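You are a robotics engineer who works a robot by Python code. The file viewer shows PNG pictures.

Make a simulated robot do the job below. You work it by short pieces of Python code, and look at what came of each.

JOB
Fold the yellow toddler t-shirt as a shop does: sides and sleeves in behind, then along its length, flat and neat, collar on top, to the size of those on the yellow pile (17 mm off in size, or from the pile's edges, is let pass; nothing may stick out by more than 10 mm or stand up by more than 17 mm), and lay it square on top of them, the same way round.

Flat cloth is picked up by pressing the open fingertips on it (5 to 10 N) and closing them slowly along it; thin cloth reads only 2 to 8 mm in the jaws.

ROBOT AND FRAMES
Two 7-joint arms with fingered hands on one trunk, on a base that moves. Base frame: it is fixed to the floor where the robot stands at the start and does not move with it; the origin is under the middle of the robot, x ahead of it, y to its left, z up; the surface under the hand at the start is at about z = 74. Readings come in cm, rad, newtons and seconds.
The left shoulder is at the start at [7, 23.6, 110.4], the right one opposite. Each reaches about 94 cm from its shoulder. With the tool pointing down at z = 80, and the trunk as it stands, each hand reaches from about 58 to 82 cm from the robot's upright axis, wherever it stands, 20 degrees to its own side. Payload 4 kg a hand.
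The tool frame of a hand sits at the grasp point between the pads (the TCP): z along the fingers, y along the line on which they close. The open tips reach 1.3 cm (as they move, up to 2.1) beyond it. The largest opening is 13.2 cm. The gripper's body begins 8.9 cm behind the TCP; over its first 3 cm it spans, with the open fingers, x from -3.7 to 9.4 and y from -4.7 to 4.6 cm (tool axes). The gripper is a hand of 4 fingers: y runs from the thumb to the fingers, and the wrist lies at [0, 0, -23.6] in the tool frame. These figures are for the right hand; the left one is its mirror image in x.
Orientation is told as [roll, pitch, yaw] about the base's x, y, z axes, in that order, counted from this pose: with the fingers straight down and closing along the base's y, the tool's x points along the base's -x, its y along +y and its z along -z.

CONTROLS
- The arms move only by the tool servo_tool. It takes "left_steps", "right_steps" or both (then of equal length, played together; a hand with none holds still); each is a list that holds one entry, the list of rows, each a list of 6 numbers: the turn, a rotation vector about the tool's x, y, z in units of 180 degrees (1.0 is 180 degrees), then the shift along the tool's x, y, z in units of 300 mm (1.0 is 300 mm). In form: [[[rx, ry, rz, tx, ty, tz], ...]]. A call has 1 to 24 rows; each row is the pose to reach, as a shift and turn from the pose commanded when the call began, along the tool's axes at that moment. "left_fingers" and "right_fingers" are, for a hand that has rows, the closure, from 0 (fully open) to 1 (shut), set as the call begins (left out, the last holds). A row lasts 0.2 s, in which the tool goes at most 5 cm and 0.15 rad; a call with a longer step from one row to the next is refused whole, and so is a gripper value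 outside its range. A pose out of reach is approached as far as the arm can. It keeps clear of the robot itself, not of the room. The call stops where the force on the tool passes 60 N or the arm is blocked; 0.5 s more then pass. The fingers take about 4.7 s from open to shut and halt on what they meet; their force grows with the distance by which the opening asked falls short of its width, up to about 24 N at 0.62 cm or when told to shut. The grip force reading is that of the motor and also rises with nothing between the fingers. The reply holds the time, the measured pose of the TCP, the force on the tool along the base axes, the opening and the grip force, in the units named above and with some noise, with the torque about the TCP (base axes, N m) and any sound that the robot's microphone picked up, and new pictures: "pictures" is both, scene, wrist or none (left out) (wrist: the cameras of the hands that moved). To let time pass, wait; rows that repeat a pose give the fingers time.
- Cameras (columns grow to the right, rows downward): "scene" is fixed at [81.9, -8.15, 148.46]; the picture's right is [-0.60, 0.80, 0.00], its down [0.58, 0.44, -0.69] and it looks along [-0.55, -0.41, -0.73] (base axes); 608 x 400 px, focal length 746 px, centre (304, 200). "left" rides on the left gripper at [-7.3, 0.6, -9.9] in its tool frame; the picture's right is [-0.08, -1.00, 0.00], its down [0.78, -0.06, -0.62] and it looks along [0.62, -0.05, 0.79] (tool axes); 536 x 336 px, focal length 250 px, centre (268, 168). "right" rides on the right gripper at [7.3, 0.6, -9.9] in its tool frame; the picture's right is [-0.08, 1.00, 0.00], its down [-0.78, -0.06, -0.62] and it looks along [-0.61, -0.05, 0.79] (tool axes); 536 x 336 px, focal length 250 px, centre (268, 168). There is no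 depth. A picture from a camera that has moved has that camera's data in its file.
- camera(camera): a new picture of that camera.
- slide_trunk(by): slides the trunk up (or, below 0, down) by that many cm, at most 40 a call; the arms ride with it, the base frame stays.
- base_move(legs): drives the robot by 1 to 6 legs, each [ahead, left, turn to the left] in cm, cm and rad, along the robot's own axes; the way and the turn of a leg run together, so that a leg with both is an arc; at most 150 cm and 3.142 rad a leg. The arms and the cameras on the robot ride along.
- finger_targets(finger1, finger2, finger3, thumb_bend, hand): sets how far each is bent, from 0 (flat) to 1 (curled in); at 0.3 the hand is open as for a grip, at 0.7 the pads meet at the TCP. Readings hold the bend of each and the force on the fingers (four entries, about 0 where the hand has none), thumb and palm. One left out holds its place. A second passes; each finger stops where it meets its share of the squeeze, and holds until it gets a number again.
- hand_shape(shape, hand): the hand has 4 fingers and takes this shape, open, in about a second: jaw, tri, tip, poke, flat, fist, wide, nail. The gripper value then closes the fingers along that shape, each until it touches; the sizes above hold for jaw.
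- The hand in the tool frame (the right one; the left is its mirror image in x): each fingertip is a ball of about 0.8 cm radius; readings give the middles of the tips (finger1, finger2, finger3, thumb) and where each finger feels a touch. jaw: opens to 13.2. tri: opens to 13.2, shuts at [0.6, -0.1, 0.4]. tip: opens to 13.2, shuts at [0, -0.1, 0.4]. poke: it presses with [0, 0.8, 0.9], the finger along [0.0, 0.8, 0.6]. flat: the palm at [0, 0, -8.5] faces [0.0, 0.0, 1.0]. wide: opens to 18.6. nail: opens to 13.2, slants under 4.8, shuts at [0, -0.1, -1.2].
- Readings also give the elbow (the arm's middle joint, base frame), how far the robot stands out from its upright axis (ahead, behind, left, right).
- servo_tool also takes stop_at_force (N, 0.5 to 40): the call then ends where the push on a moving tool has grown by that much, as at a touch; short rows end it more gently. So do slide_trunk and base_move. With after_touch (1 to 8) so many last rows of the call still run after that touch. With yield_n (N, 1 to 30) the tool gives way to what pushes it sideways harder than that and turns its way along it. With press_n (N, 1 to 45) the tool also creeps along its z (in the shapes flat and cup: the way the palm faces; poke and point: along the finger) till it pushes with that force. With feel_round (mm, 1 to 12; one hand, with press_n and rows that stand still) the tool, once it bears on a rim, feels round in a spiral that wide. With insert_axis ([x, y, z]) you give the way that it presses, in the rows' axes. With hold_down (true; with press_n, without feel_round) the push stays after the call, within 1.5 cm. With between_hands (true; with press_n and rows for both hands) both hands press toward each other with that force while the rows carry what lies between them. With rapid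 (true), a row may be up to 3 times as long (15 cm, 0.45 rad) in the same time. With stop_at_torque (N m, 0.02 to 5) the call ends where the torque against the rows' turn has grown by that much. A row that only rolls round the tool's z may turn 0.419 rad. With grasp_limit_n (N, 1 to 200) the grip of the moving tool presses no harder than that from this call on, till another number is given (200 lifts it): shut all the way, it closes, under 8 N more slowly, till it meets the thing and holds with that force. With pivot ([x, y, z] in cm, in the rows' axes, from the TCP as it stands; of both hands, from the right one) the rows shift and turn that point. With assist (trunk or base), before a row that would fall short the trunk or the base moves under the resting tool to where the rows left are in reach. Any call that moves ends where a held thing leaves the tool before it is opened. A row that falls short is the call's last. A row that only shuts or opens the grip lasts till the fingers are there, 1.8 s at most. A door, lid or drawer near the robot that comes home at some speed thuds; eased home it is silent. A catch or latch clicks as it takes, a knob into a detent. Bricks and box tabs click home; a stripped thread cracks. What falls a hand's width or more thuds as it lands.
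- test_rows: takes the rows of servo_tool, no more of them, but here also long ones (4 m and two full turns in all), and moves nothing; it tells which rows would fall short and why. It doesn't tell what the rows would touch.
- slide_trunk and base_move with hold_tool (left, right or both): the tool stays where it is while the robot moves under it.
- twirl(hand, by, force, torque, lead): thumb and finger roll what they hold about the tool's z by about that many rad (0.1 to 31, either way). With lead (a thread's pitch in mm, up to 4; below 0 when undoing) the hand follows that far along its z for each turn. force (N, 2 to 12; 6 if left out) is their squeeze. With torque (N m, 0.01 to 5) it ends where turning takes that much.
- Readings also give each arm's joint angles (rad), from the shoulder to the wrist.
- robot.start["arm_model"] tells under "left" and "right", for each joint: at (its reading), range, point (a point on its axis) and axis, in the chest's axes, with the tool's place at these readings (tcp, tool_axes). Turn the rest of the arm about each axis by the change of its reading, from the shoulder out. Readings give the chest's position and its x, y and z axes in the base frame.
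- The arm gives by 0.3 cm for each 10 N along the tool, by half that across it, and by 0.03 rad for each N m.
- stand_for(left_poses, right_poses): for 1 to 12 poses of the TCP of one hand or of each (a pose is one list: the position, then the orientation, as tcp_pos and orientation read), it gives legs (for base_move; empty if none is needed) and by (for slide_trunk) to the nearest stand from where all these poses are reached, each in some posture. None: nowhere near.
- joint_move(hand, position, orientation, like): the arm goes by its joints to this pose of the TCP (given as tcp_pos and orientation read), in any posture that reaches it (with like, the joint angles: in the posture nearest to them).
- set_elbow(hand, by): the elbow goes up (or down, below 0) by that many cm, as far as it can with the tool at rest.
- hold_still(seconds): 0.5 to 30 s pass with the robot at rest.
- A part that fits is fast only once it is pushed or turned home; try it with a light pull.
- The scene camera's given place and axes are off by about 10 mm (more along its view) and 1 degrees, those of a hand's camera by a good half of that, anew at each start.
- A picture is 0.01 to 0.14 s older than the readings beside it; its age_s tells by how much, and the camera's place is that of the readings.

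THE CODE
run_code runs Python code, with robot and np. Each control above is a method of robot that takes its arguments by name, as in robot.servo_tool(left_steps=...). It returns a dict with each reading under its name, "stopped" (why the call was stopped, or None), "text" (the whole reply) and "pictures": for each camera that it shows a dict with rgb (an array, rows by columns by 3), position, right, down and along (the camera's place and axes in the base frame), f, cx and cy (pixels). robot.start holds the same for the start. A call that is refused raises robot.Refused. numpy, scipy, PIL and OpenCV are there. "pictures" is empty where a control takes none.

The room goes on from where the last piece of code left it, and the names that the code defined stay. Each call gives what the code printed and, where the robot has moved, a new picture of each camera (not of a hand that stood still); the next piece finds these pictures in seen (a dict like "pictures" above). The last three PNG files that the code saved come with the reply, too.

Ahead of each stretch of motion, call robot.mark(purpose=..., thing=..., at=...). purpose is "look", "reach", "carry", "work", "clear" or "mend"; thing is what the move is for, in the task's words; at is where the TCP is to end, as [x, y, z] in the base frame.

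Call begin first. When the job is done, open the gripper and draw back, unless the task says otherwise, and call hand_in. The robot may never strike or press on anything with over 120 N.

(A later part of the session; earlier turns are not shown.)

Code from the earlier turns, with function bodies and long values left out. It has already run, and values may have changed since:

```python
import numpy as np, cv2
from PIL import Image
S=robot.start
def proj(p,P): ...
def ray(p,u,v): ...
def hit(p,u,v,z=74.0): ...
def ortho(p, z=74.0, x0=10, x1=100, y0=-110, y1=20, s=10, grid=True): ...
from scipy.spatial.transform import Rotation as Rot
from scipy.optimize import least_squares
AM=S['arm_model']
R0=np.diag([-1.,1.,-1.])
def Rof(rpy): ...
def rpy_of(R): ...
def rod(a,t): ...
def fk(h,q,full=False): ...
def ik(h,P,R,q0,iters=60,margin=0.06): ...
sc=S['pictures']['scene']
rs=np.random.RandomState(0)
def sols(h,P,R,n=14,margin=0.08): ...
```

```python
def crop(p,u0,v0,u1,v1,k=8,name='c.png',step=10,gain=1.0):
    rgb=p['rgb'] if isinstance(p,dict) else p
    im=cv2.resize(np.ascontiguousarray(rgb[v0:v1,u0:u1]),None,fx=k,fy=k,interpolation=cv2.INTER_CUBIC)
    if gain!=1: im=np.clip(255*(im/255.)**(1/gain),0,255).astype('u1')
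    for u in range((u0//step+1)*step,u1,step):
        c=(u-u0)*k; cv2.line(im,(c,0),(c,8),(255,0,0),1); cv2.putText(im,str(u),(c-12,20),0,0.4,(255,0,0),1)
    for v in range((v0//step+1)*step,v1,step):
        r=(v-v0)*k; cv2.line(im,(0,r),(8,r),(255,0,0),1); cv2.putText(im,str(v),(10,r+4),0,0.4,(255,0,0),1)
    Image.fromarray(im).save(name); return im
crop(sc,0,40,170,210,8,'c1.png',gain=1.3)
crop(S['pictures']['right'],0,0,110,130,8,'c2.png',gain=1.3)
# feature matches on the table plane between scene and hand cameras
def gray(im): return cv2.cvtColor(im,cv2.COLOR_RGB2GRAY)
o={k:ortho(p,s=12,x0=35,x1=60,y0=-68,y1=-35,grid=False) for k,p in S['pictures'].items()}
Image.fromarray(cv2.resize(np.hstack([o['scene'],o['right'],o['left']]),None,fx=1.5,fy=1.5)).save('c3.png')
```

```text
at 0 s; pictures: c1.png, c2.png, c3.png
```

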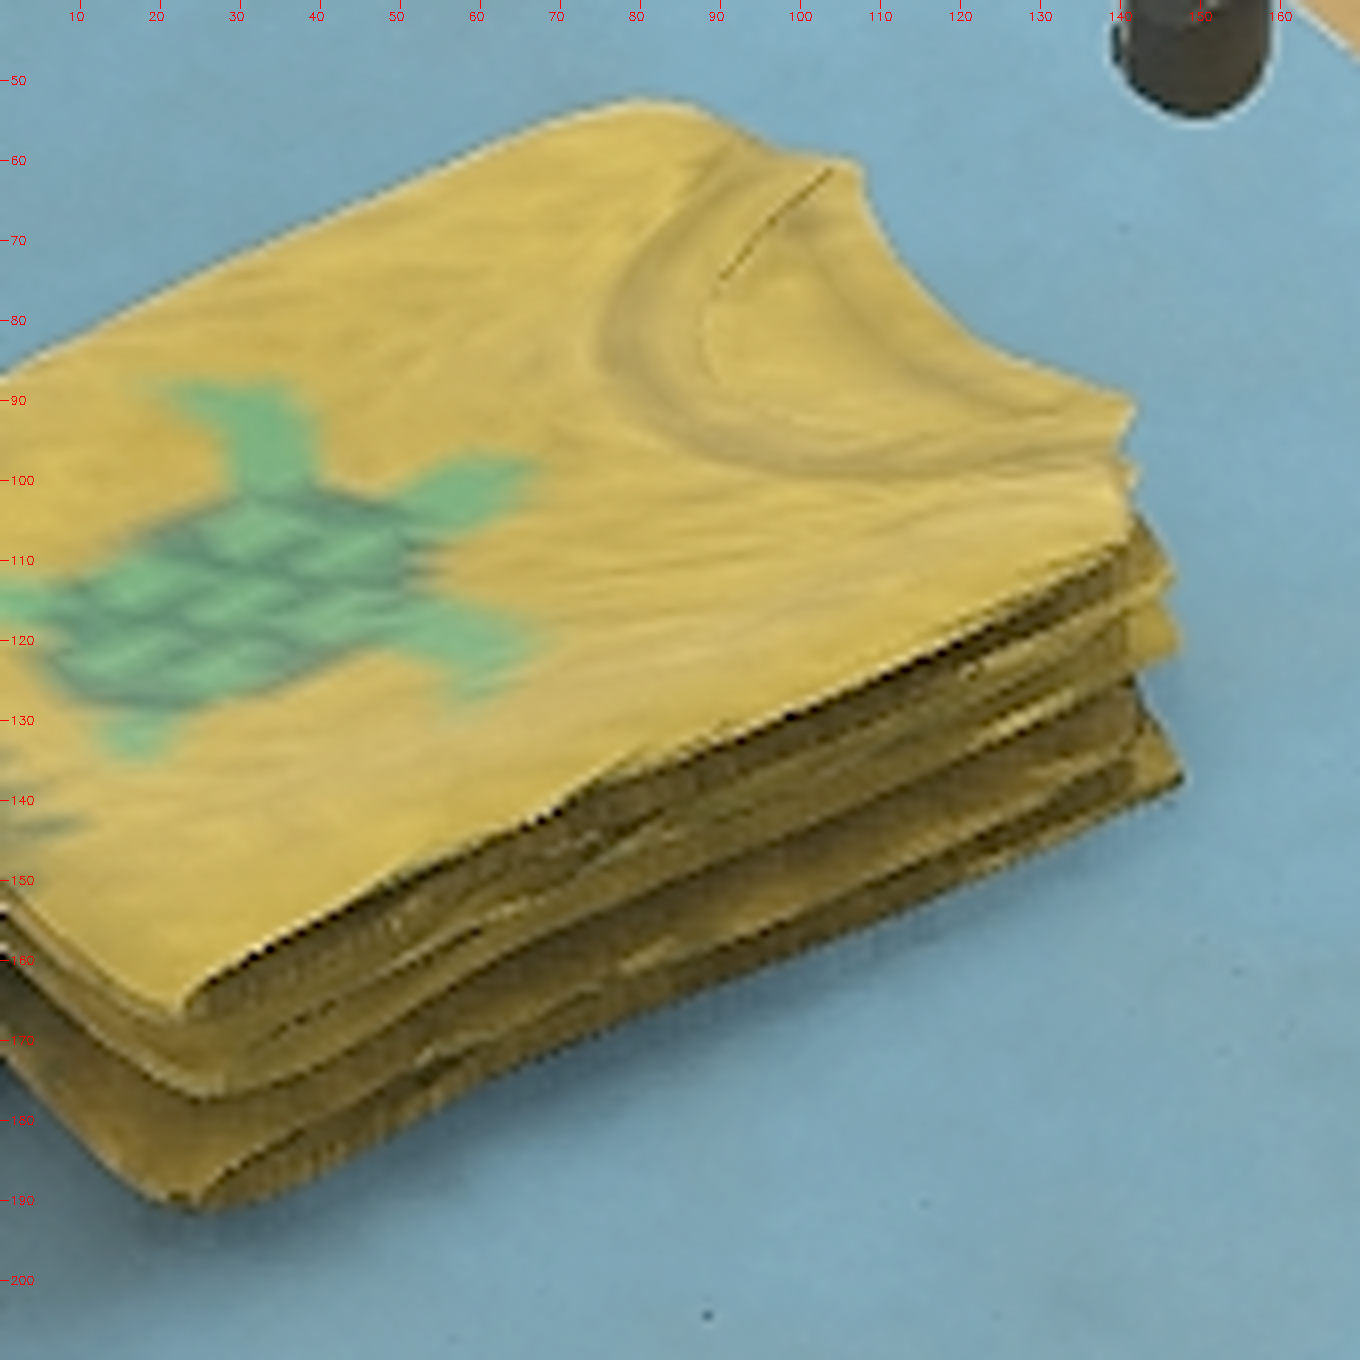

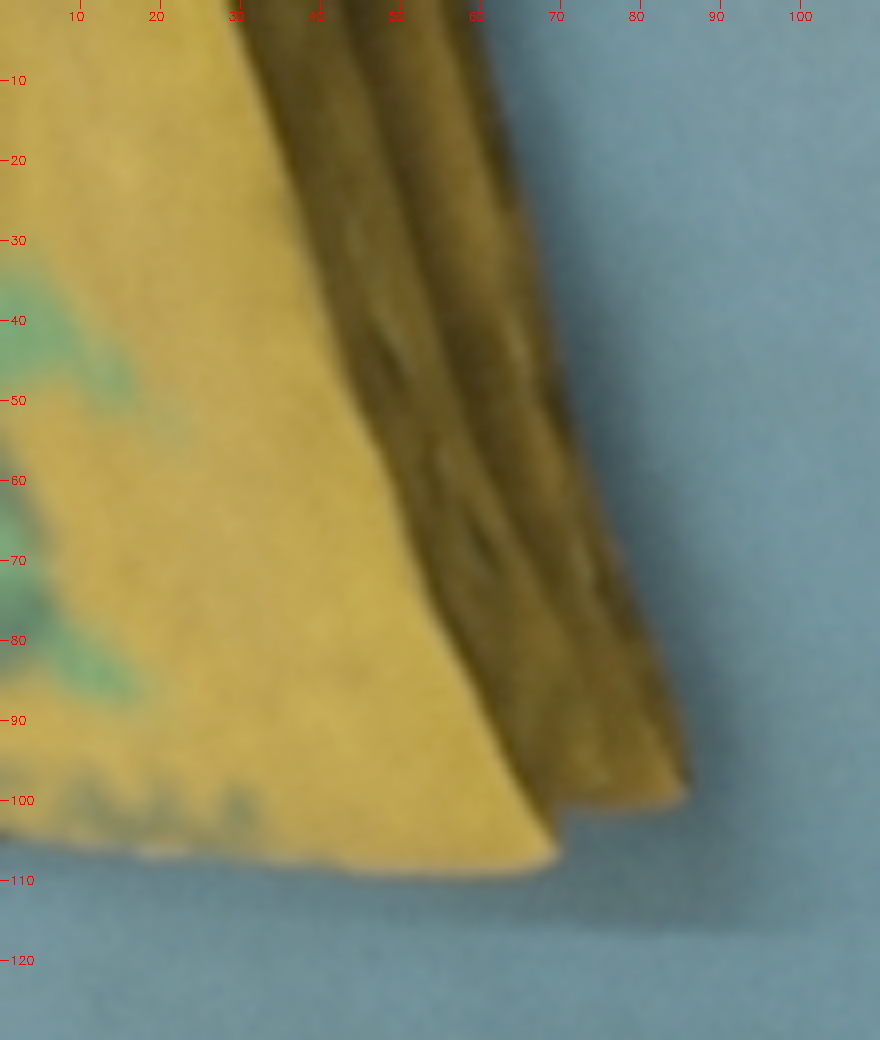

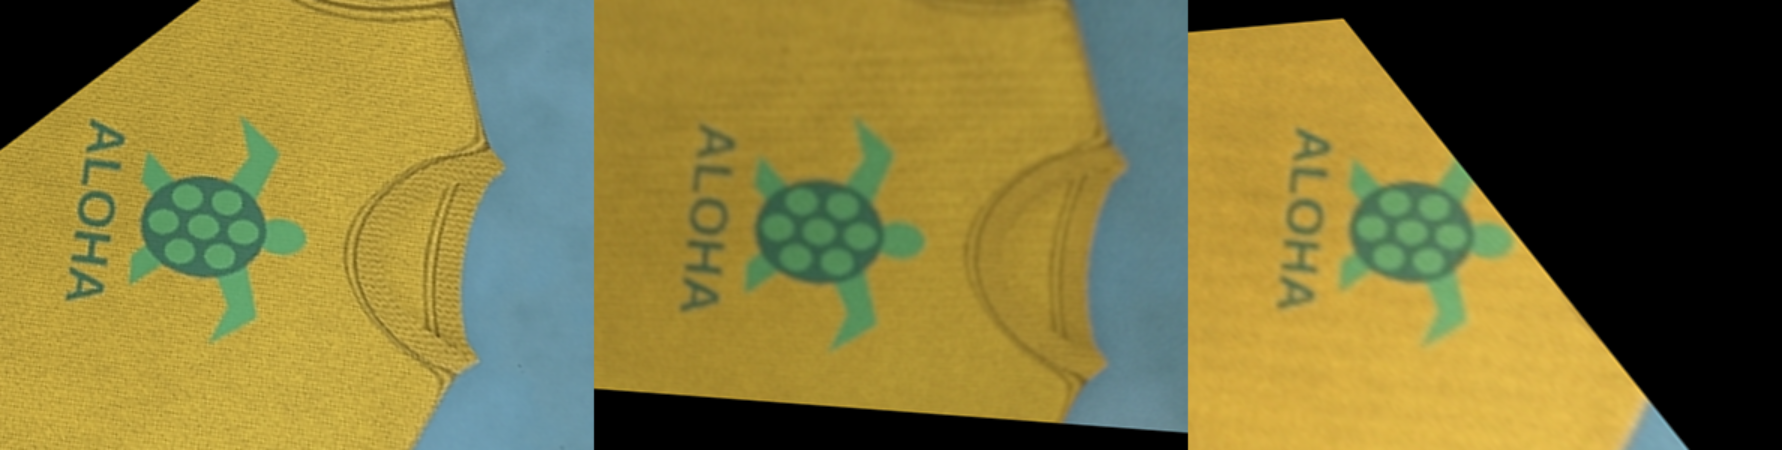

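```python
obs={'scene':dict(tc=(667,966),ff=(518,1044),nf=(764,856),fc=(312,817),nc=(519,679),fs=(190,1005),nh=(1522,1159),na=(1005,770),ns=(728,628),a1=(686,1157),a2=(880,994)),
'right':dict(tc=(911,214),ff=(875,328),nf=(900,76),fc=(613,300),nc=(583,86),fs=(697,438),a1=(1026,310),a2=(1069,114)),
'left':dict(tc=(1512,261),nf=(1450,369),nh=(925,427),ns=(1505,492),a1=(1463,143),a2=(1342,324),na=(1290,490))}
names=sorted({n for o in obs.values() for n in o})
def adj(p,d):
    # d: shift along (right,down,along) cm, turn about (right,down,along) rad
    M=np.array([p['right'],p['down'],p['along']]).T
    U,_,Vt=np.linalg.svd(M); M=U@Vt
    M2=M@Rot.from_rotvec(d[3:6]).as_matrix()
    q=dict(p); q['position']=p['position']+M@d[:3]; q['right'],q['down'],q['along']=M2.T; return q
def tips(r,h):
    return np.array(r[h+'_tcp_pos'])+np.array(r[h+'_fingertips'])@Rof(r[h+'_orientation']).T
tipobs=[('right',3,(447,134)),('right',2,(741,352)),('right',1,(790,315)),('right',0,(838,279))]
print(proj(sc,tips(S,'right'))[0]*3, proj(sc,tips(S,'left'))[0]*3)
for h in ['left','right']: print(h,proj(S['pictures'][h],tips(S,h))[0]*3)
cams=['scene','right','left']
def res(x):
    r=[]; z=x[18]; P=x[19:].reshape(-1,2)
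    for i,c in enumerate(cams):
        d=x[6*i:6*i+6]; p=adj(S['pictures'][c],d)
        r+=list(d[:3]/(np.array([0.7,0.7,1.2]) if c=='scene' else 0.4))+list(d[3:]/(0.012 if c=='scene' else 0.007))
        for n,uv in obs[c].items():
            r+=list((proj(p,np.r_[P[names.index(n)],z])[0]-np.array(uv)/3)/0.7)
        if c=='scene':
            for h,k,uv in tipobs: r+=list((proj(p,tips(S,h)[k])[0]-np.array(uv)/3)/5)
    r.append((z-74.3)/0.7)
    return np.array(r)
x0=np.r_[np.zeros(18),74.3,np.array([hit(sc,*(np.array(obs['scene'][n])/3))[:2] for n in names]).ravel()]
sol=least_squares(res,x0); x=sol.x
print('cost',sol.cost,'z',x[18]); 
np.set_printoptions(precision=3)
CAL={c:x[6*i:6*i+6] for i,c in enumerate(cams)}; print(CAL)
print(dict(zip(names,x[19:].reshape(-1,2).round(1).tolist())))
def cal(p,c): return adj(p,CAL[c])
scc=cal(sc,'scene'); rc=cal(S['pictures']['right'],'right'); lc=cal(S['pictures']['left'],'left')
def tri(*a):
    A=np.zeros((3,3)); b=np.zeros(3)
    for p,(u,v) in a:
        d=ray(p,u,v); M=np.eye(3)-np.outer(d,d); A+=M; b+=M@p['position']
    X=np.linalg.solve(A,b); return X,[proj(p,X)[0]-np.array(uv) for p,uv in a]
print('top far-left',tri((scc,(22.5,167.5)),(rc,(70,107))))
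print('bottom far-left',tri((scc,(24,190)),(rc,(86,99.5))))
print('rear flipper',tri((scc,(16,135)),(rc,(19,87))))
print('front flipper',tri((scc,(58,128)),(rc,(17,52))))
Image.fromarray(ortho(scc,z=78.5,x0=15,x1=60,y0=-110,y1=-70,s=25,grid=5)).save('c1.png')
```

```text
[[780.02 249.34]
 [733.46 286.86]
 [684.09 326.88]
 [394.39 117.21]] [[2084.39 1480.94]
 [2121.07 1389.28]
 [2155.99 1302.45]
 [1454.12 1015.23]]
left [[ 305.28  304.49]
 [ 351.85  439.96]
 [ 386.69  547.14]
 [1237.41  496.57]]
right [[1282.83  308.08]
 [1239.5   439.62]
 [1204.27  545.52]
 [ 367.63  499.34]]
cost 13.96549940110697 z 74.0746668969717
{'scene': array([-0.104, -0.16 ,  0.424,  0.012, -0.017, -0.018]), 'right': array([-0.33 , -0.059,  0.65 , -0.001, -0.005, -0.003]), 'left': array([ 0.129,  0.091, -0.585,  0.002,  0.002,  0.006])}
{'a1': [53.0, -41.7], 'a2': [43.0, -40.6], 'fc': [50.9, -65.0], 'ff': [53.5, -50.2], 'fs': [60.3, -61.6], 'na': [30.8, -43.6], 'nc': [40.0, -63.8], 'nf': [40.7, -48.8], 'nh': [33.9, -17.4], 'ns': [31.9, -58.6], 'tc': [47.3, -48.2]}
top far-left (array([ 48.052, -83.4  ,  79.584]), [array([-1.307, -1.246]), array([ 1.58 , -0.758])])
bottom far-left (array([ 48.693, -83.924,  75.36 ]), [array([-0.663, -0.559]), array([ 0.676, -0.355])])
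rear flipper (array([ 44.633, -89.076,  79.746]), [array([-0.094, -0.105]), array([ 0.151, -0.055])])
front flipper (array([ 40.121, -85.671,  79.965]), [array([-0.941, -0.957]), array([ 1.56 , -0.546])])
at 0 s; pictures: c1.png
```

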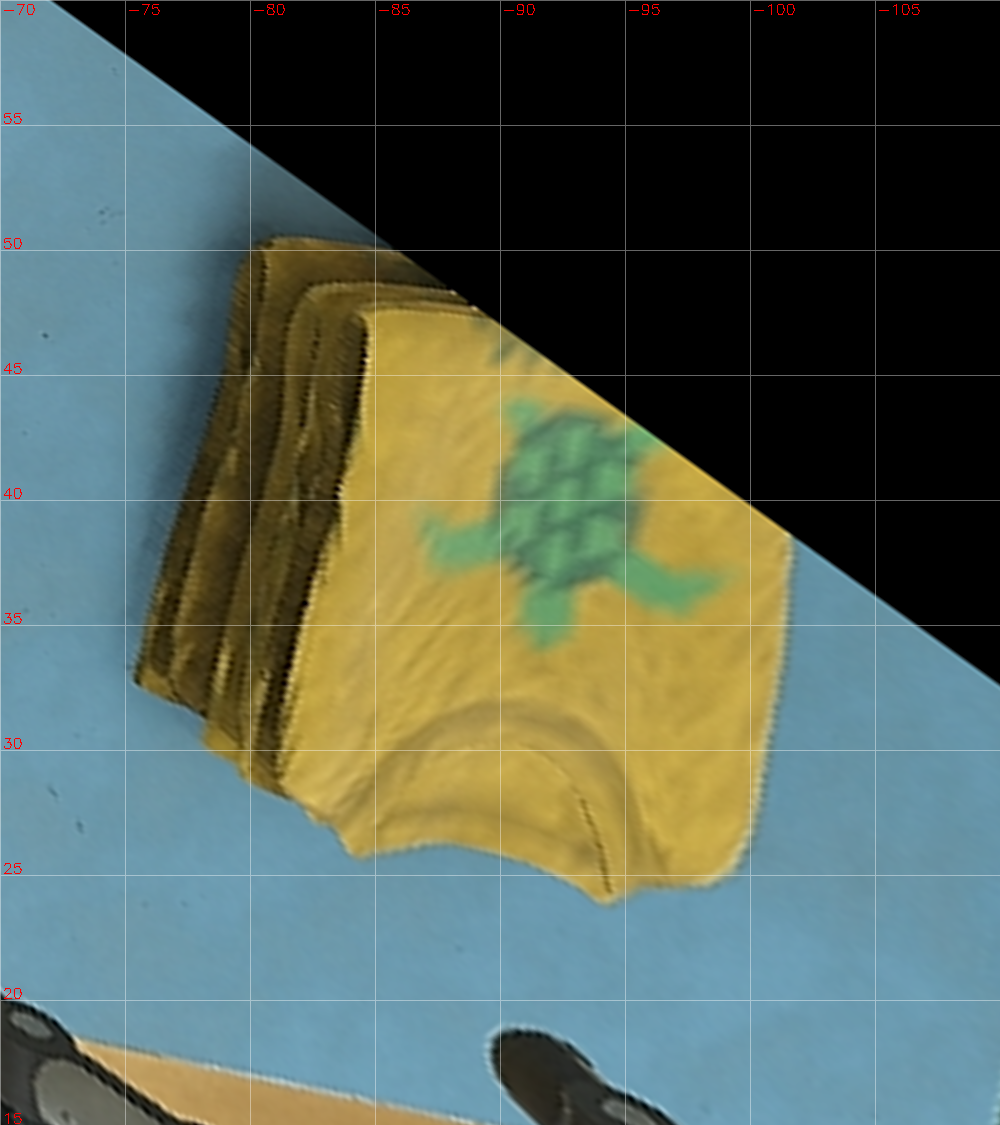

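```python
# table edge from calibrated cameras
E=np.array([hit(scc,u/3,v/3,74.0)[:2] for u,v in [(345,5),(1030,570),(1520,975),(1755,1195)]]); print(E)
d=E[-1]-E[0]; TA=np.arctan2(-d[0],d[1]); print('table yaw',TA)
eu=np.array([np.cos(TA),np.sin(TA),0]); ev=np.array([-np.sin(TA),np.cos(TA),0]); ez=np.array([0,0,1.])
def W(u,v,z): return u*eu+v*ev+z*ez
def T(P): P=np.asarray(P,float); return np.array([P@eu,P@ev,P[2]])
print('near edge',[T(np.r_[e,74]) for e in E])
print('far edge',[T(hit(rc,u/3,v/3,74)) for u,v in [(0,588),(700,645),(1205,690)]])
pts={'far sleeve up':(803,578),'far sleeve low':(937,521),'far armpit':(920,477),'far side':(1270,484),'hem a':(1590,0),'hem b':(1468,225)}
SA=-np.radians(6.3); ew=np.array([np.cos(SA),np.sin(SA),0]); el=np.array([np.sin(SA),-np.cos(SA),0]); H=np.array([50.5,-19.2,74.3])
def SH(P): return np.array([(P-H)@ew,(P-H)@el])
for k,(u,v) in pts.items(): print(k,SH(hit(rc,u/3,v/3,74.1)))
for k,(u,v) in {'hem c':(1072,0),'hem corner':(925,427)}.items(): print(k,SH(hit(lc,u/3,v/3,74.1)))
for k,(u,v) in {'near sleeve up':(1026,571),'near sleeve low':(1087,744),'armpit':(1005,770),'nh':(1522,1159),'ns':(728,628),'fs':(190,1005),'nc':(519,679),'fc':(312,817),'nneck':(556,680),'fneck':(305,850)}.items(): print(k,SH(hit(scc,u/3,v/3,74.1)))
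def Rtool(yaw,tilt=0,side=0):
    # yaw: direction (base) in which the thumb lies from the fingers; tilt>0: fingertips lean toward the thumb side
    return rod(ez,yaw)@rod(np.array([0,1.,0]),-tilt)@rod(np.array([1.,0,0]),side)@Rof([0,0,np.pi/2])
print(Rtool(0,0.5))
QA={'right':np.array([1.87,0.5,-2.2,1.5,-1.1,0.3,-0.3]),'left':np.array([1.87,0.5,-2.2,1.5,-1.1,0.3,-0.3])}
def marg(h,P,R,base,cz,q0=None):
    Rb=rod(ez,base[2]); Pc=Rb.T@(P-np.array([base[0],base[1],cz])); Rc=Rb.T@R
    best=None
    for m in [0.3,0.2,0.1,0.03]:
        q,e=ik(h,Pc,Rc,QA[h] if q0 is None else q0,margin=m,iters=50)
        if e<3e-3: return m,q
    return 0,q
plan=[('pinch',(63.2,-9.9,75),(66.9,-47.1,75),SA,0),('mid',(68,-14,95),(70,-51,95),TA,0.3),('top',(76,-21,114),(76,-58.4,114),TA,0.55),('lay',(55,-21,93),(55,-58.4,93),TA,0.6),('end',(39,-21,76),(39,-58.4,76),TA,0.6),
('p2',(64.5,-21,75),(73,-47.5,75),TA,0),('e2',(51,-21,77),(44,-47.5,77),TA,0.6)]
for bu in [-2,-6]:
  for cz in [105,110,115,120]:
    b=W(bu,-35,0); base=(b[0],b[1],TA); s=''
    for n,l,r,yw,t in plan:
        s+=' %s %.2f/%.2f'%(n,marg('left',W(*l),Rtool(yw,t),base,cz)[0],marg('right',W(*r),Rtool(yw,t),base,cz)[0])
    print(bu,cz,s)
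```

```text
[[   6.721 -112.746]
 [  20.288  -50.012]
 [  26.525  -21.317]
 [  29.894   -9.98 ]]
table yaw -0.2217854569142644
near edge [array([  31.358, -108.506,   74.   ]), array([ 30.792, -44.324,  74.   ]), array([ 30.565, -14.96 ,  74.   ]), array([31.358, -3.159, 74.   ])]
far edge [array([ 94.239, -98.894,  74.   ]), array([ 92.575, -45.542,  74.   ]), array([91.732, -2.494, 74.   ])]
far sleeve up [26.645 33.948]
far sleeve low [20.742 24.766]
far armpit [16.986 26.453]
far side [16.64  2.95]
hem a [-10.488   0.065]
hem b [-0.601 -0.284]
hem c [ 6.735 -0.041]
hem corner [-16.634   0.04 ]
near sleeve up [-26.393  33.965]
near sleeve low [-20.459  24.907]
armpit [-16.887  26.441]
nh [-16.671   0.005]
ns [-14.158  41.144]
fs [14.333 41.037]
nc [-5.511 45.45 ]
fc [ 5.52  45.475]
nneck [-6.632 44.229]
fneck [ 6.739 44.222]
[[-0.    -0.878  0.479]
 [-1.     0.     0.   ]
 [-0.    -0.479 -0.878]]
-2 105  pinch 0.30/0.20 mid 0.30/0.30 top 0.00/0.03 lay 0.30/0.30 end 0.00/0.00 p2 0.30/0.00 e2 0.20/0.03
-2 110  pinch 0.30/0.30 mid 0.30/0.30 top 0.20/0.20 lay 0.30/0.30 end 0.00/0.00 p2 0.30/0.00 e2 0.30/0.10
-2 115  pinch 0.30/0.30 mid 0.30/0.30 top 0.30/0.30 lay 0.30/0.30 end 0.10/0.03 p2 0.30/0.00 e2 0.30/0.20
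-2 120  pinch 0.30/0.20 mid 0.30/0.30 top 0.30/0.30 lay 0.30/0.30 end 0.20/0.10 p2 0.30/0.00 e2 0.30/0.30
-6 105  pinch 0.20/0.00 mid 0.20/0.20 top 0.00/0.00 lay 0.30/0.30 end 0.03/0.00 p2 0.20/0.00 e2 0.30/0.20
-6 110  pinch 0.30/0.00 mid 0.30/0.30 top 0.00/0.00 lay 0.30/0.30 end 0.10/0.03 p2 0.20/0.00 e2 0.30/0.20
-6 115  pinch 0.30/0.00 mid 0.30/0.30 top 0.10/0.30 lay 0.30/0.30 end 0.20/0.10 p2 0.10/0.00 e2 0.30/0.30
-6 120  pinch 0.30/0.00 mid 0.30/0.30 top 0.30/0.30 lay 0.30/0.30 end 0.30/0.20 p2 0.00/0.00 e2 0.30/0.30
at 0 s; pictures: none, as the robot has not moved
```

```python
LOG=[]; last=S
def show(r,hands=('left','right')):
    global last
    last=r; LOG.append(r)
    print('t',r['time_s'],'stopped',r['stopped'],'base',r['robot x, y, heading'],'chest z',r['chest position'][2])
    for h in hands:
        print(' ',h,'T',T(r[h+'_tcp_pos']).round(2),'rpy',r[h+'_orientation'],'F',r[h+'_force'],'w',r[h+'_width'],'gf',r[h+'_gripper_force'],'ff',r[h+'_finger forces'])
        print('     q',r[h+'_joint angles'],'elbow',T(r[h+'_elbow']).round(0))
    return r
def leg_to(u,v,head):
    x,y,h=last['robot x, y, heading']; g=W(u,v,0)
    d=rod(ez,h).T@(g-np.array([x,y,0])); th=head-h
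    if abs(th)<1e-4: return [float(d[0]),float(d[1]),float(th)]
    V=np.array([[np.sin(th),-(1-np.cos(th))],[1-np.cos(th),np.sin(th)]])/th
    a=np.linalg.solve(V,d[:2]); return [float(a[0]),float(a[1]),float(th)]
TA=-0.215
eu=np.array([np.cos(TA),np.sin(TA),0]); ev=np.array([-np.sin(TA),np.cos(TA),0])
pL=H+9.6*ew+2.8*el; pR=H+9.6*ew+39.8*el
print(T(pL),T(pR))
leg=leg_to(-2.5,-32,TA); print(leg)
robot.mark(purpose='reach',thing='yellow toddler t-shirt',at=[float(a) for a in pR])
r=show(robot.base_move(legs=[leg]))
print(r['text'])
```

```text
[63.274 -9.762 74.3  ] [ 67.154 -46.558  74.3  ]
[-5.748359307398839, -31.56204248023894, -0.214]
t 2.7 stopped None base [-8.71, -29.83, -0.217] chest z 110.34
  left T [ 49.13 -38.89 104.86] rpy [0.002, 0.003, -0.203] F [0.0, 0.0, 0.0] w 13.18 gf 0.0 ff [0.1, 0.1, 0.0, 0.1, 0.0, 0.0]
     q [2.445, -0.164, -2.096, 1.269, -1.21, 1.018, -1.747] elbow [ 27. -16. 135.]
  right T [ 39.15 -84.19 105.05] rpy [0.002, -0.003, -0.211] F [0.2, 0.4, -0.1] w 13.18 gf 0.1 ff [0.1, 0.0, 0.1, 0.1, 0.1, 0.1]
     q [-0.054, 2.407, -0.009, 1.676, -1.358, 0.817, 0.218] elbow [  9. -78. 136.]
time_s: 2.7
left_tcp_pos: [39.7, -48.48, 104.86]
left_orientation: [0.002, 0.003, -0.203]
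left_force: [0.0, 0.0, 0.0]
left_moment: [0.0, 0.01, 0.01]
left_width: 13.18
left_gripper_force: 0.0
left_shape: jaw
left_bend: [0.3, 0.3, 0.3, 0.3]
left_finger forces: [0.1, 0.1, 0.0, 0.1, 0.0, 0.0]
left_fingertips: [[-2.36, 7.38, 0.51], [0.01, 7.42, 0.55], [2.34, 7.45, 0.52], [-0.01, -7.59, 0.51]]
left_joint angles: [2.445, -0.164, -2.096, 1.269, -1.21, 1.018, -1.747]
left_elbow: [23.47, -21.4, 135.32]
right_tcp_pos: [20.29, -90.6, 105.05]
right_orientation: [0.002, -0.003, -0.211]
right_force: [0.2, 0.4, -0.1]
right_moment: [-0.06, 0.05, -0.01]
right_width: 13.18
right_gripper_force: 0.1
right_shape: jaw
right_bend: [0.3, 0.3, 0.3, 0.3]
right_finger forces: [0.1, 0.0, 0.1, 0.1, 0.1, 0.1]
right_fingertips: [[2.3, 7.38, 0.49], [-0.02, 7.4, 0.51], [-2.39, 7.42, 0.54], [-0.01, -7.48, 0.37]]
right_joint angles: [-0.054, 2.407, -0.009, 1.676, -1.358, 0.817, 0.218]
right_elbow: [-7.61, -78.19, 135.9]
trunk travel left (down, up): [-58.3, 35.7]
robot x, y, heading: [-8.71, -29.83, -0.217]
stands out: [61.0, 29.0, 30.0, 62.0]
chest position: [-8.74, -30.33, 110.34]
chest axes: [[0.9774, -0.2115, -0.0028], [0.2115, 0.9774, 0.003], [0.0021, -0.0035, 1.0]]
at 3 s; pictures: scene, right, left
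```

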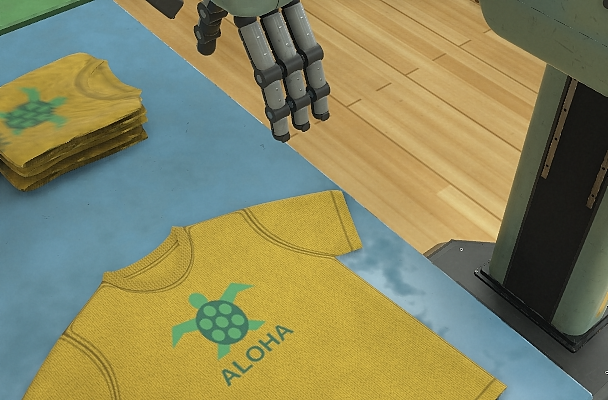

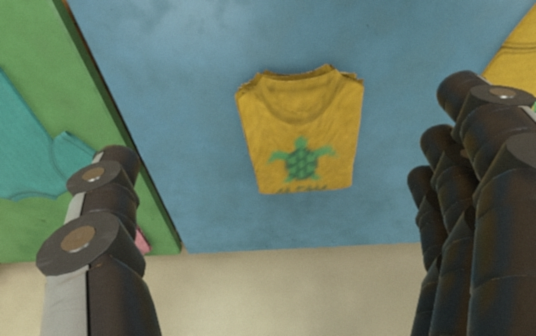

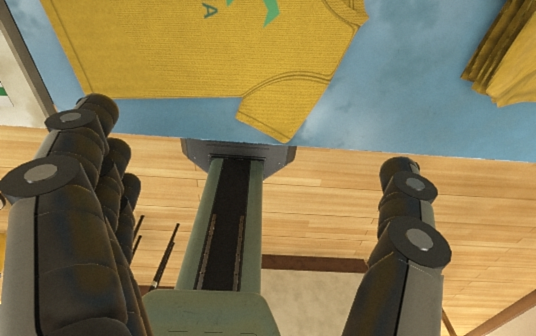

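```python
P1={k:dict(v) for k,v in seen.items()}; R1=last
def orthoT(p,z=74.0,u0=28,u1=85,v0=-72,v1=0,s=16,grid=5,gain=1.0):
    us=u1-(np.arange(int((u1-u0)*s))+0.5)/s; vs=v1-(np.arange(int((v1-v0)*s))+0.5)/s
    V,U=np.meshgrid(vs,us); P=U[...,None]*eu+V[...,None]*ev+z*ez
    uv,zz=proj(p,P); uv[zz<=0]=-10
    im=np.ascontiguousarray(cv2.remap(p['rgb'],(uv[...,0]-0.5).astype('f4'),(uv[...,1]-0.5).astype('f4'),cv2.INTER_CUBIC))
    if gain!=1: im=np.clip(255*(im/255.)**(1/gain),0,255).astype('u1')
    if grid:
        g=grid; ov=im.copy()
        for x in range(int(np.ceil(u0/g))*g,int(u1)+1,g):
            r=int(round((u1-x)*s)); cv2.line(ov,(0,r),(im.shape[1],r),(255,255,255),1)
            for I in (im,ov): cv2.putText(I,str(x),(2,r-2),0,0.5,(255,0,0),1)
        for y in range(int(np.ceil(v0/g))*g,int(v1)+1,g):
            c=int(round((v1-y)*s)); cv2.line(ov,(c,0),(c,im.shape[0]),(255,255,255),1)
            for I in (im,ov): cv2.putText(I,str(y),(c+2,14),0,0.5,(255,0,0),1)
        im=cv2.addWeighted(im,0.65,ov,0.35,0)
    return im
def save(im,n): Image.fromarray(im).save(n)
rc1=cal(P1['right'],'right'); lc1=cal(P1['left'],'left')
save(np.hstack([orthoT(rc1,79.4,40,72,-98,-68,25),orthoT(scc,79.4,40,72,-98,-68,25)]),'c1.png')
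crop(P1['right'],220,50,380,210,8,'c2.png',gain=1.2)
crop(P1['left'],440,0,536,120,8,'c3.png',gain=1.2)
```

```text
at 3 s; pictures: c1.png, c2.png, c3.png
```

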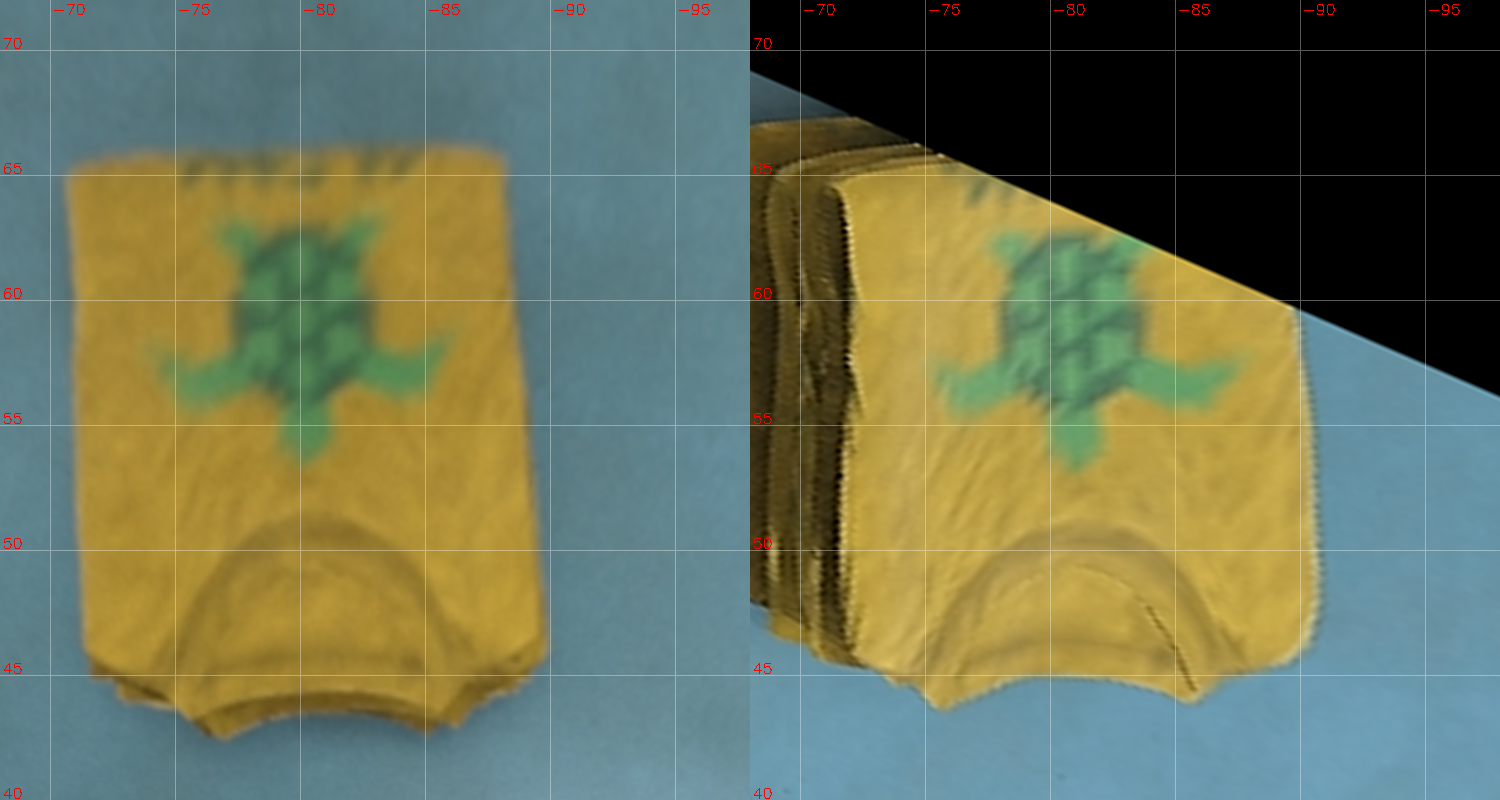

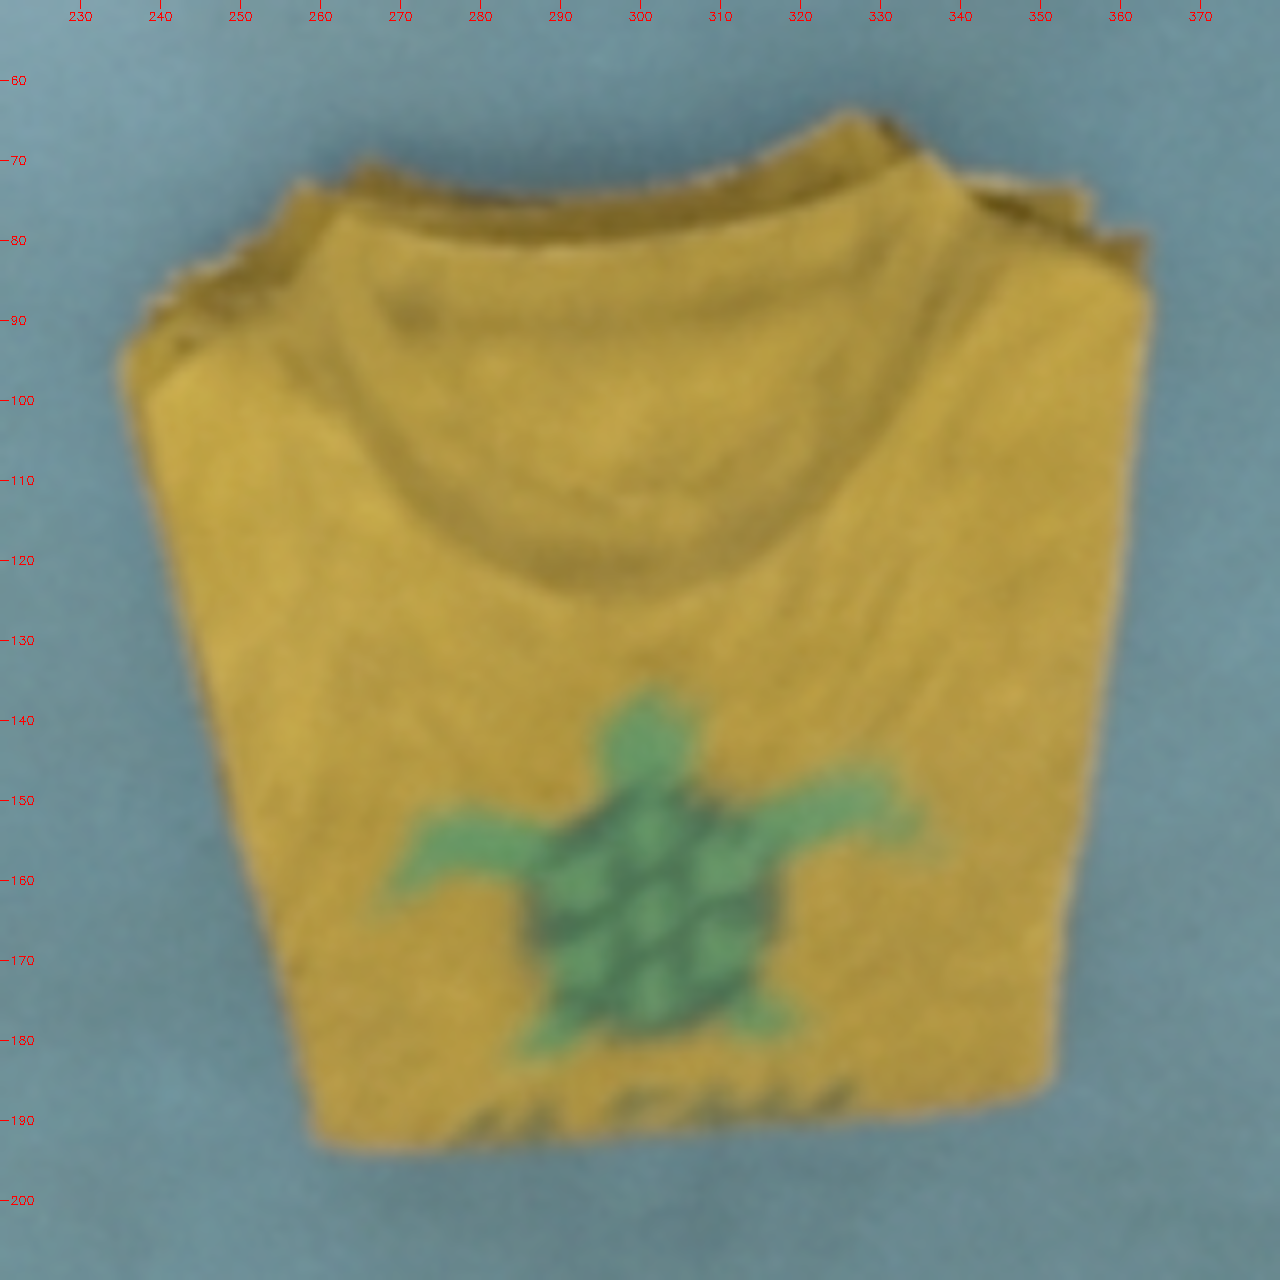

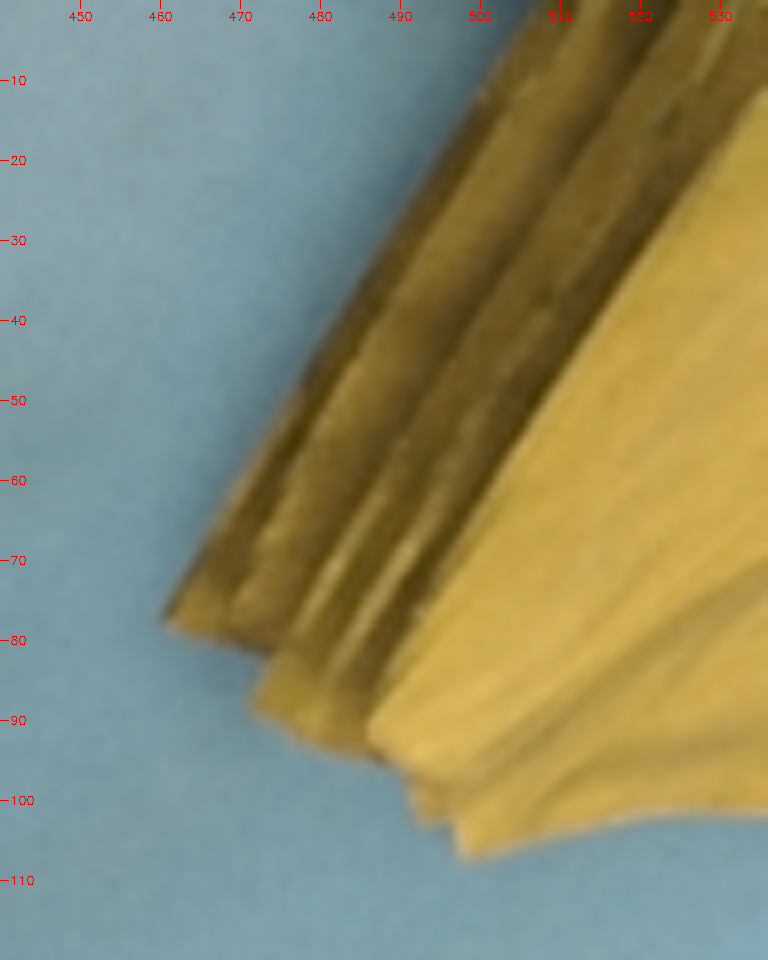

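```python
crop(P1['left'],190,0,390,155,7,'c1.png',gain=1.1)
crop(P1['scene'],150,20,380,290,5,'c2.png',gain=1.2)
print(proj(scc,W(59.3,-80.9,79.4))[0]); print(proj(scc,tips(R1,'left'))[0])
```

```text
[ 28.18  115.183]
[[277.212 135.591]
 [297.91  125.033]
 [317.578 114.337]
 [203.297  51.608]]
at 3 s; pictures: c1.png, c2.png
```

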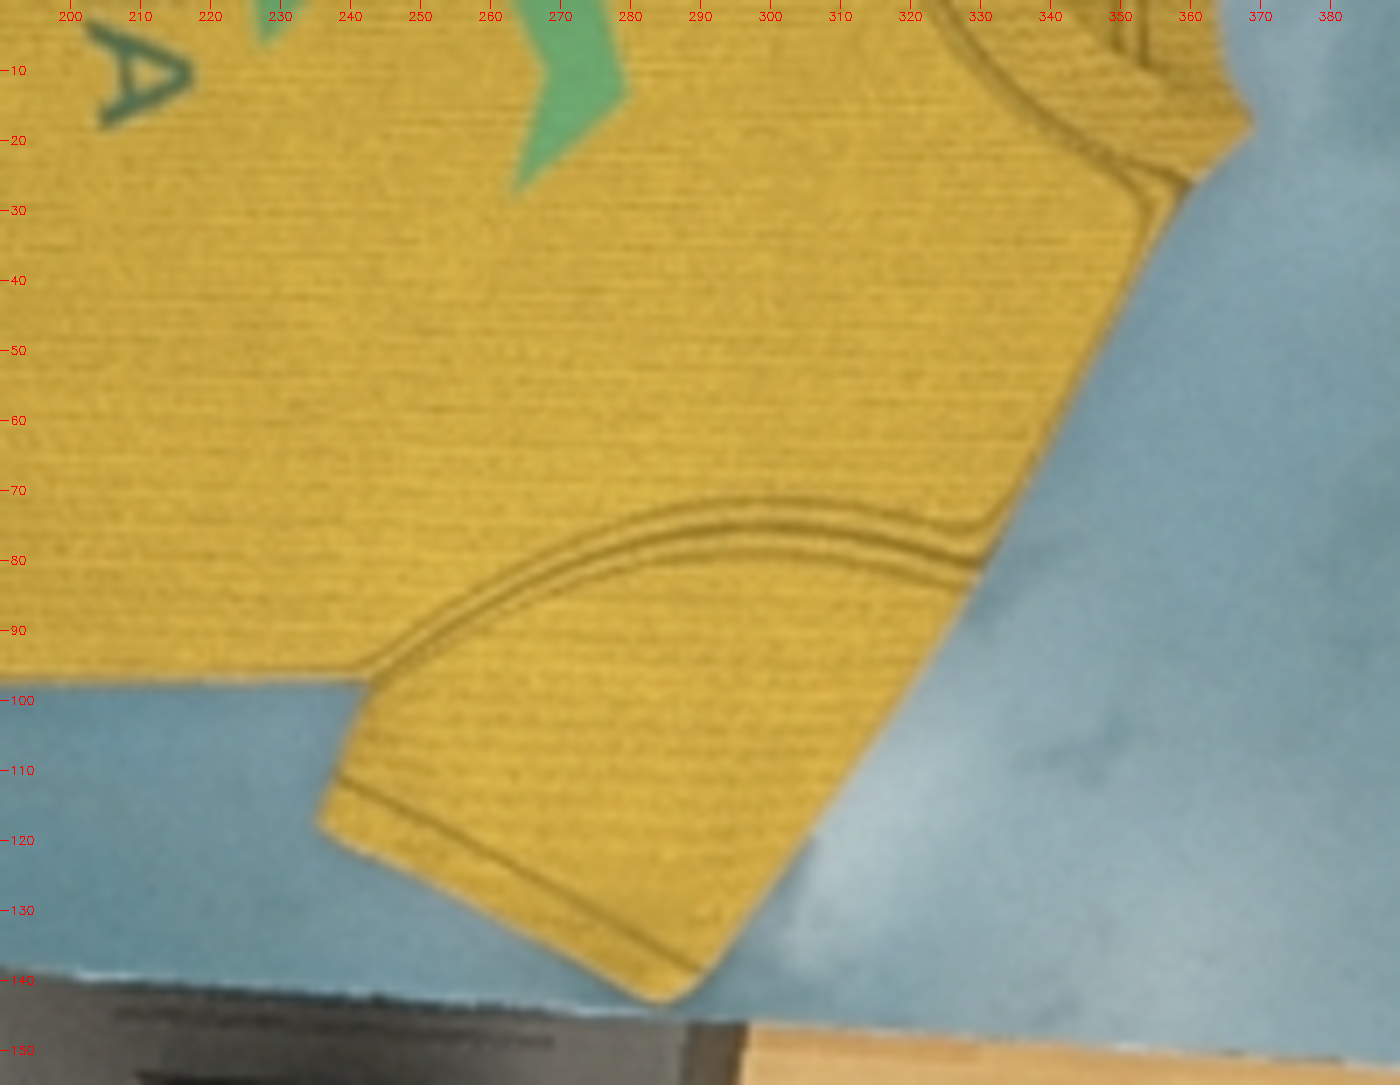

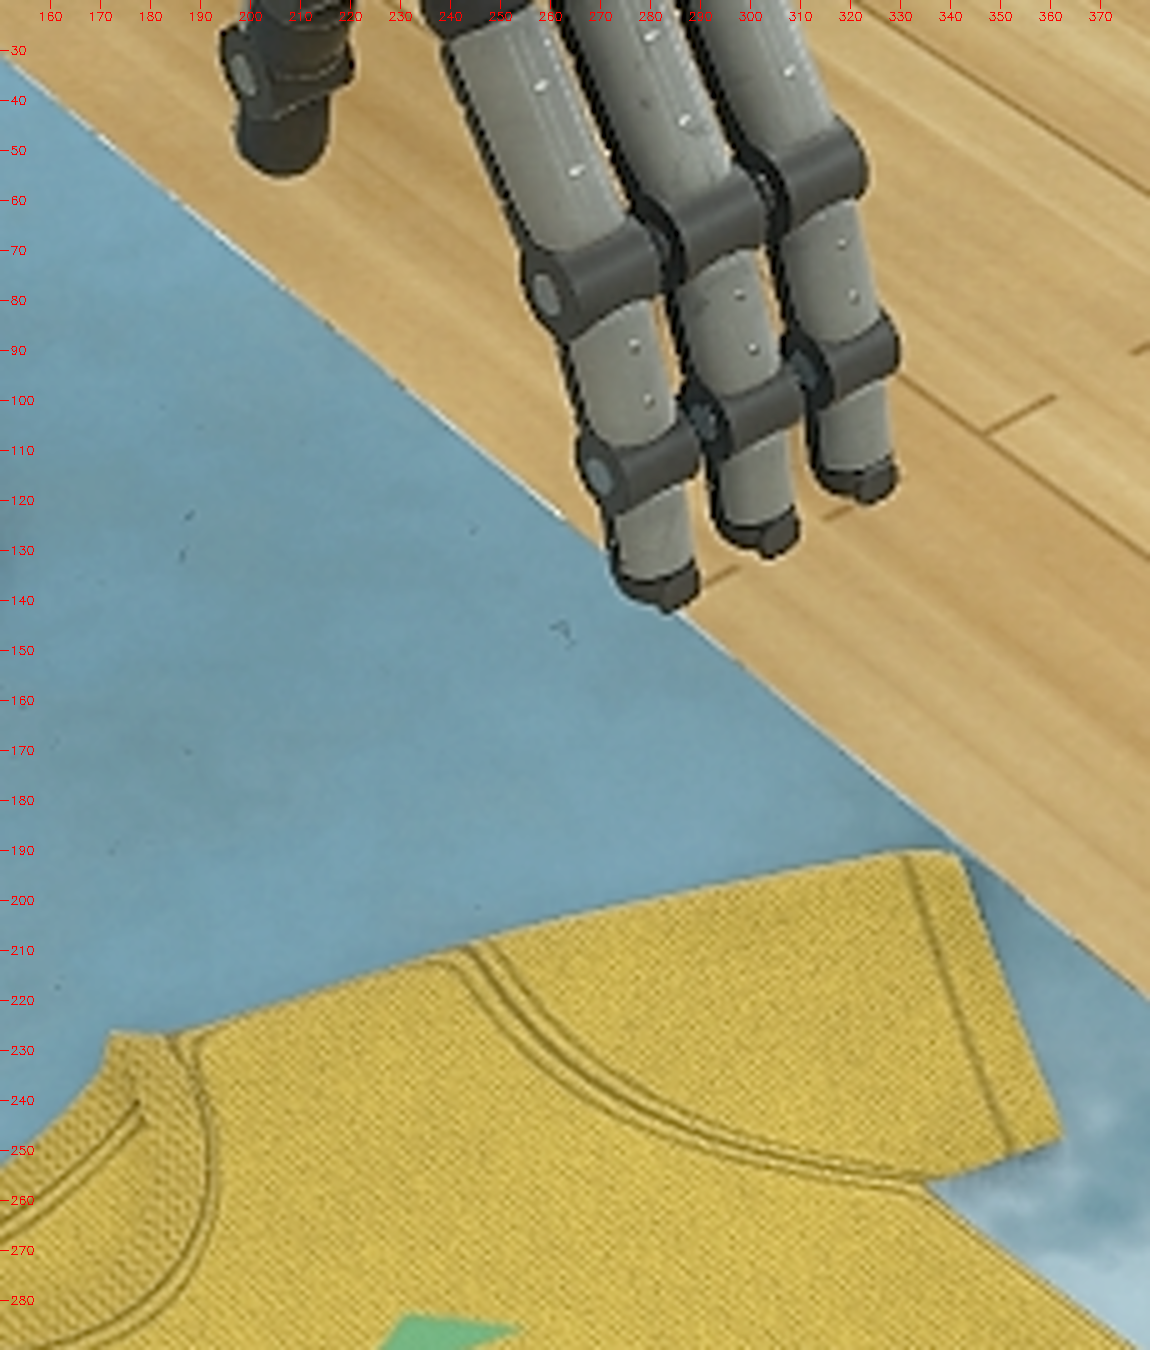

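```python
VIEWS=[]
def d3(o): return {k:(v[0]/3,v[1]/3) for k,v in o.items()}
o=d3(obs['scene']); o.update(sl=(362.3,247.7),Ptc=(28.2,115.2),Plc=(141.8,90.5),Prc=(107,60.5),Pfl=(22.5,167.5),Pbn=(148,137.5),Pls=(141,107.5))
VIEWS.append(('scene',sc,o))
o=d3(obs['right']); o.update(Pfl=(70,107)); VIEWS.append(('right',S['pictures']['right'],o))
VIEWS.append(('left',S['pictures']['left'],d3(obs['left'])))
VIEWS.append(('right',P1['right'],dict(Ptc=(301.5,164.5),Plc=(335,69),Prc=(262.5,76.5),Pfl=(352,185.5),Pls=(363.5,86.5))))
VIEWS.append(('left',P1['left'],dict(Plc=(498.5,107),Pbn=(460,78),Pls=(485.7,91.5),sl=(235,118),na=(242.5,97.3),ns=(330.3,80.7),nc=(369,17.5),nf=(263,28.5),a2=(204.5,18))))
TIPS=[(tips(S,h)[k],np.array(uv)/3) for h,k,uv in tipobs]+[(tips(R1,'left')[k],np.array(uv)) for k,uv in [(3,(206.3,46.5)),(0,(280.5,132)),(1,(301,121.5)),(2,(320.5,111))]]
def BA(zprior=(74.3,0.7)):
    global CAL,PT
    nm=sorted({n for v in VIEWS for n in v[2]}); nv=len(VIEWS)
    def res(x):
        r=[]; z=x[18]; D=x[19:19+6*nv].reshape(-1,6); P=x[19+6*nv:].reshape(-1,3)
        for i,c in enumerate(cams):
            d=x[6*i:6*i+6]; r+=list(d[:3]/(np.array([0.7,0.7,1.2]) if c=='scene' else 0.4))+list(d[3:]/(0.012 if c=='scene' else 0.007))
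        for j,(c,p0,o) in enumerate(VIEWS):
            i=cams.index(c); p=adj(p0,x[6*i:6*i+6]+D[j]); k=0.01 if c=='scene' else 1
            r+=list(D[j,:3]/(0.2*k))+list(D[j,3:]/(0.004*k))
            for n,uv in o.items(): r+=list((proj(p,P[nm.index(n)])[0]-np.array(uv))/(1.2 if n[0]=='P' else 0.7))
            if c=='scene':
                for X,uv in TIPS: r+=list((proj(p,X)[0]-uv)/5)
        for i,n in enumerate(nm):
            if n[0]!='P': r.append((P[i,2]-z)/0.1)
        r.append((z-zprior[0])/zprior[1]); return np.array(r)
    X0=[]
    for n in nm:
        c,p,o=[v for v in VIEWS if n in v[2]][0]; X0.append(hit(cal(p,c),*o[n],79 if n[0]=='P' else 74.2))
    s=least_squares(res,np.r_[np.concatenate([CAL[c] for c in cams]),74.3,np.zeros(6*nv),np.ravel(X0)])
    x=s.x; CAL={c:x[6*i:6*i+6] for i,c in enumerate(cams)}; PT=dict(zip(nm,x[19+6*nv:].reshape(-1,3)))
    print('cost',s.cost,'z',x[18],CAL); print(x[19:19+6*nv].reshape(-1,6))
    for n in nm: print(n,T(PT[n]).round(1),SH(PT[n]).round(1))
BA(); scc=cal(sc,'scene')
```

```text
cost 18.56500763084845 z 74.470757016831 {'scene': array([-0.424, -0.001,  0.773,  0.013, -0.015, -0.017]), 'right': array([-0.208,  0.062,  0.809, -0.003, -0.002, -0.001]), 'left': array([ 0.279,  0.002, -0.5  ,  0.002,  0.002,  0.006])}
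[[-0.    -0.     0.     0.    -0.    -0.   ]
 [-0.007 -0.012  0.188 -0.001  0.     0.   ]
 [ 0.02  -0.001 -0.134  0.001 -0.     0.002]
 [-0.045  0.027  0.014 -0.    -0.001 -0.001]
 [ 0.05   0.002  0.009 -0.     0.001  0.   ]]
Pbn [ 46.1 -70.9  74.4] [-13.9  61.8]
Pfl [ 64.8 -70.5  79.9] [ 4.7 63.4]
Plc [ 43.6 -75.5  79.2] [-16.9  66.1]
Pls [ 46.  -71.4  79.8] [-14.   62.3]
Prc [ 43.8 -85.5  79.3] [-17.7  76.1]
Ptc [ 59.4 -80.   79.8] [-1.6 72.2]
a1 [ 60.9 -29.2  74.5] [ 5.2 21.9]
a2 [ 51.  -30.3  74.5] [-4.8 22. ]
fc [ 63.7 -52.2  74.4] [ 5.6 45.1]
ff [ 63.1 -37.4  74.5] [ 6.6 30.2]
fs [ 72.  -47.   74.5] [14.4 40.7]
na [ 39.8 -35.8  74.4] [-16.5  26.3]
nc [ 53.  -53.3  74.5] [-5.2 45.1]
nf [ 50.5 -38.6  74.5] [-6.2 30.2]
nh [37.3 -9.7 74.5] [-16.3   0.1]
ns [ 43.9 -50.   74.5] [-13.9  40.8]
sl [ 36.  -34.7  74.5] [-20.2  24.7]
tc [ 56.7 -36.7  74.5] [ 0.2 28.9]
at 3 s; pictures: none, as the robot has not moved
```

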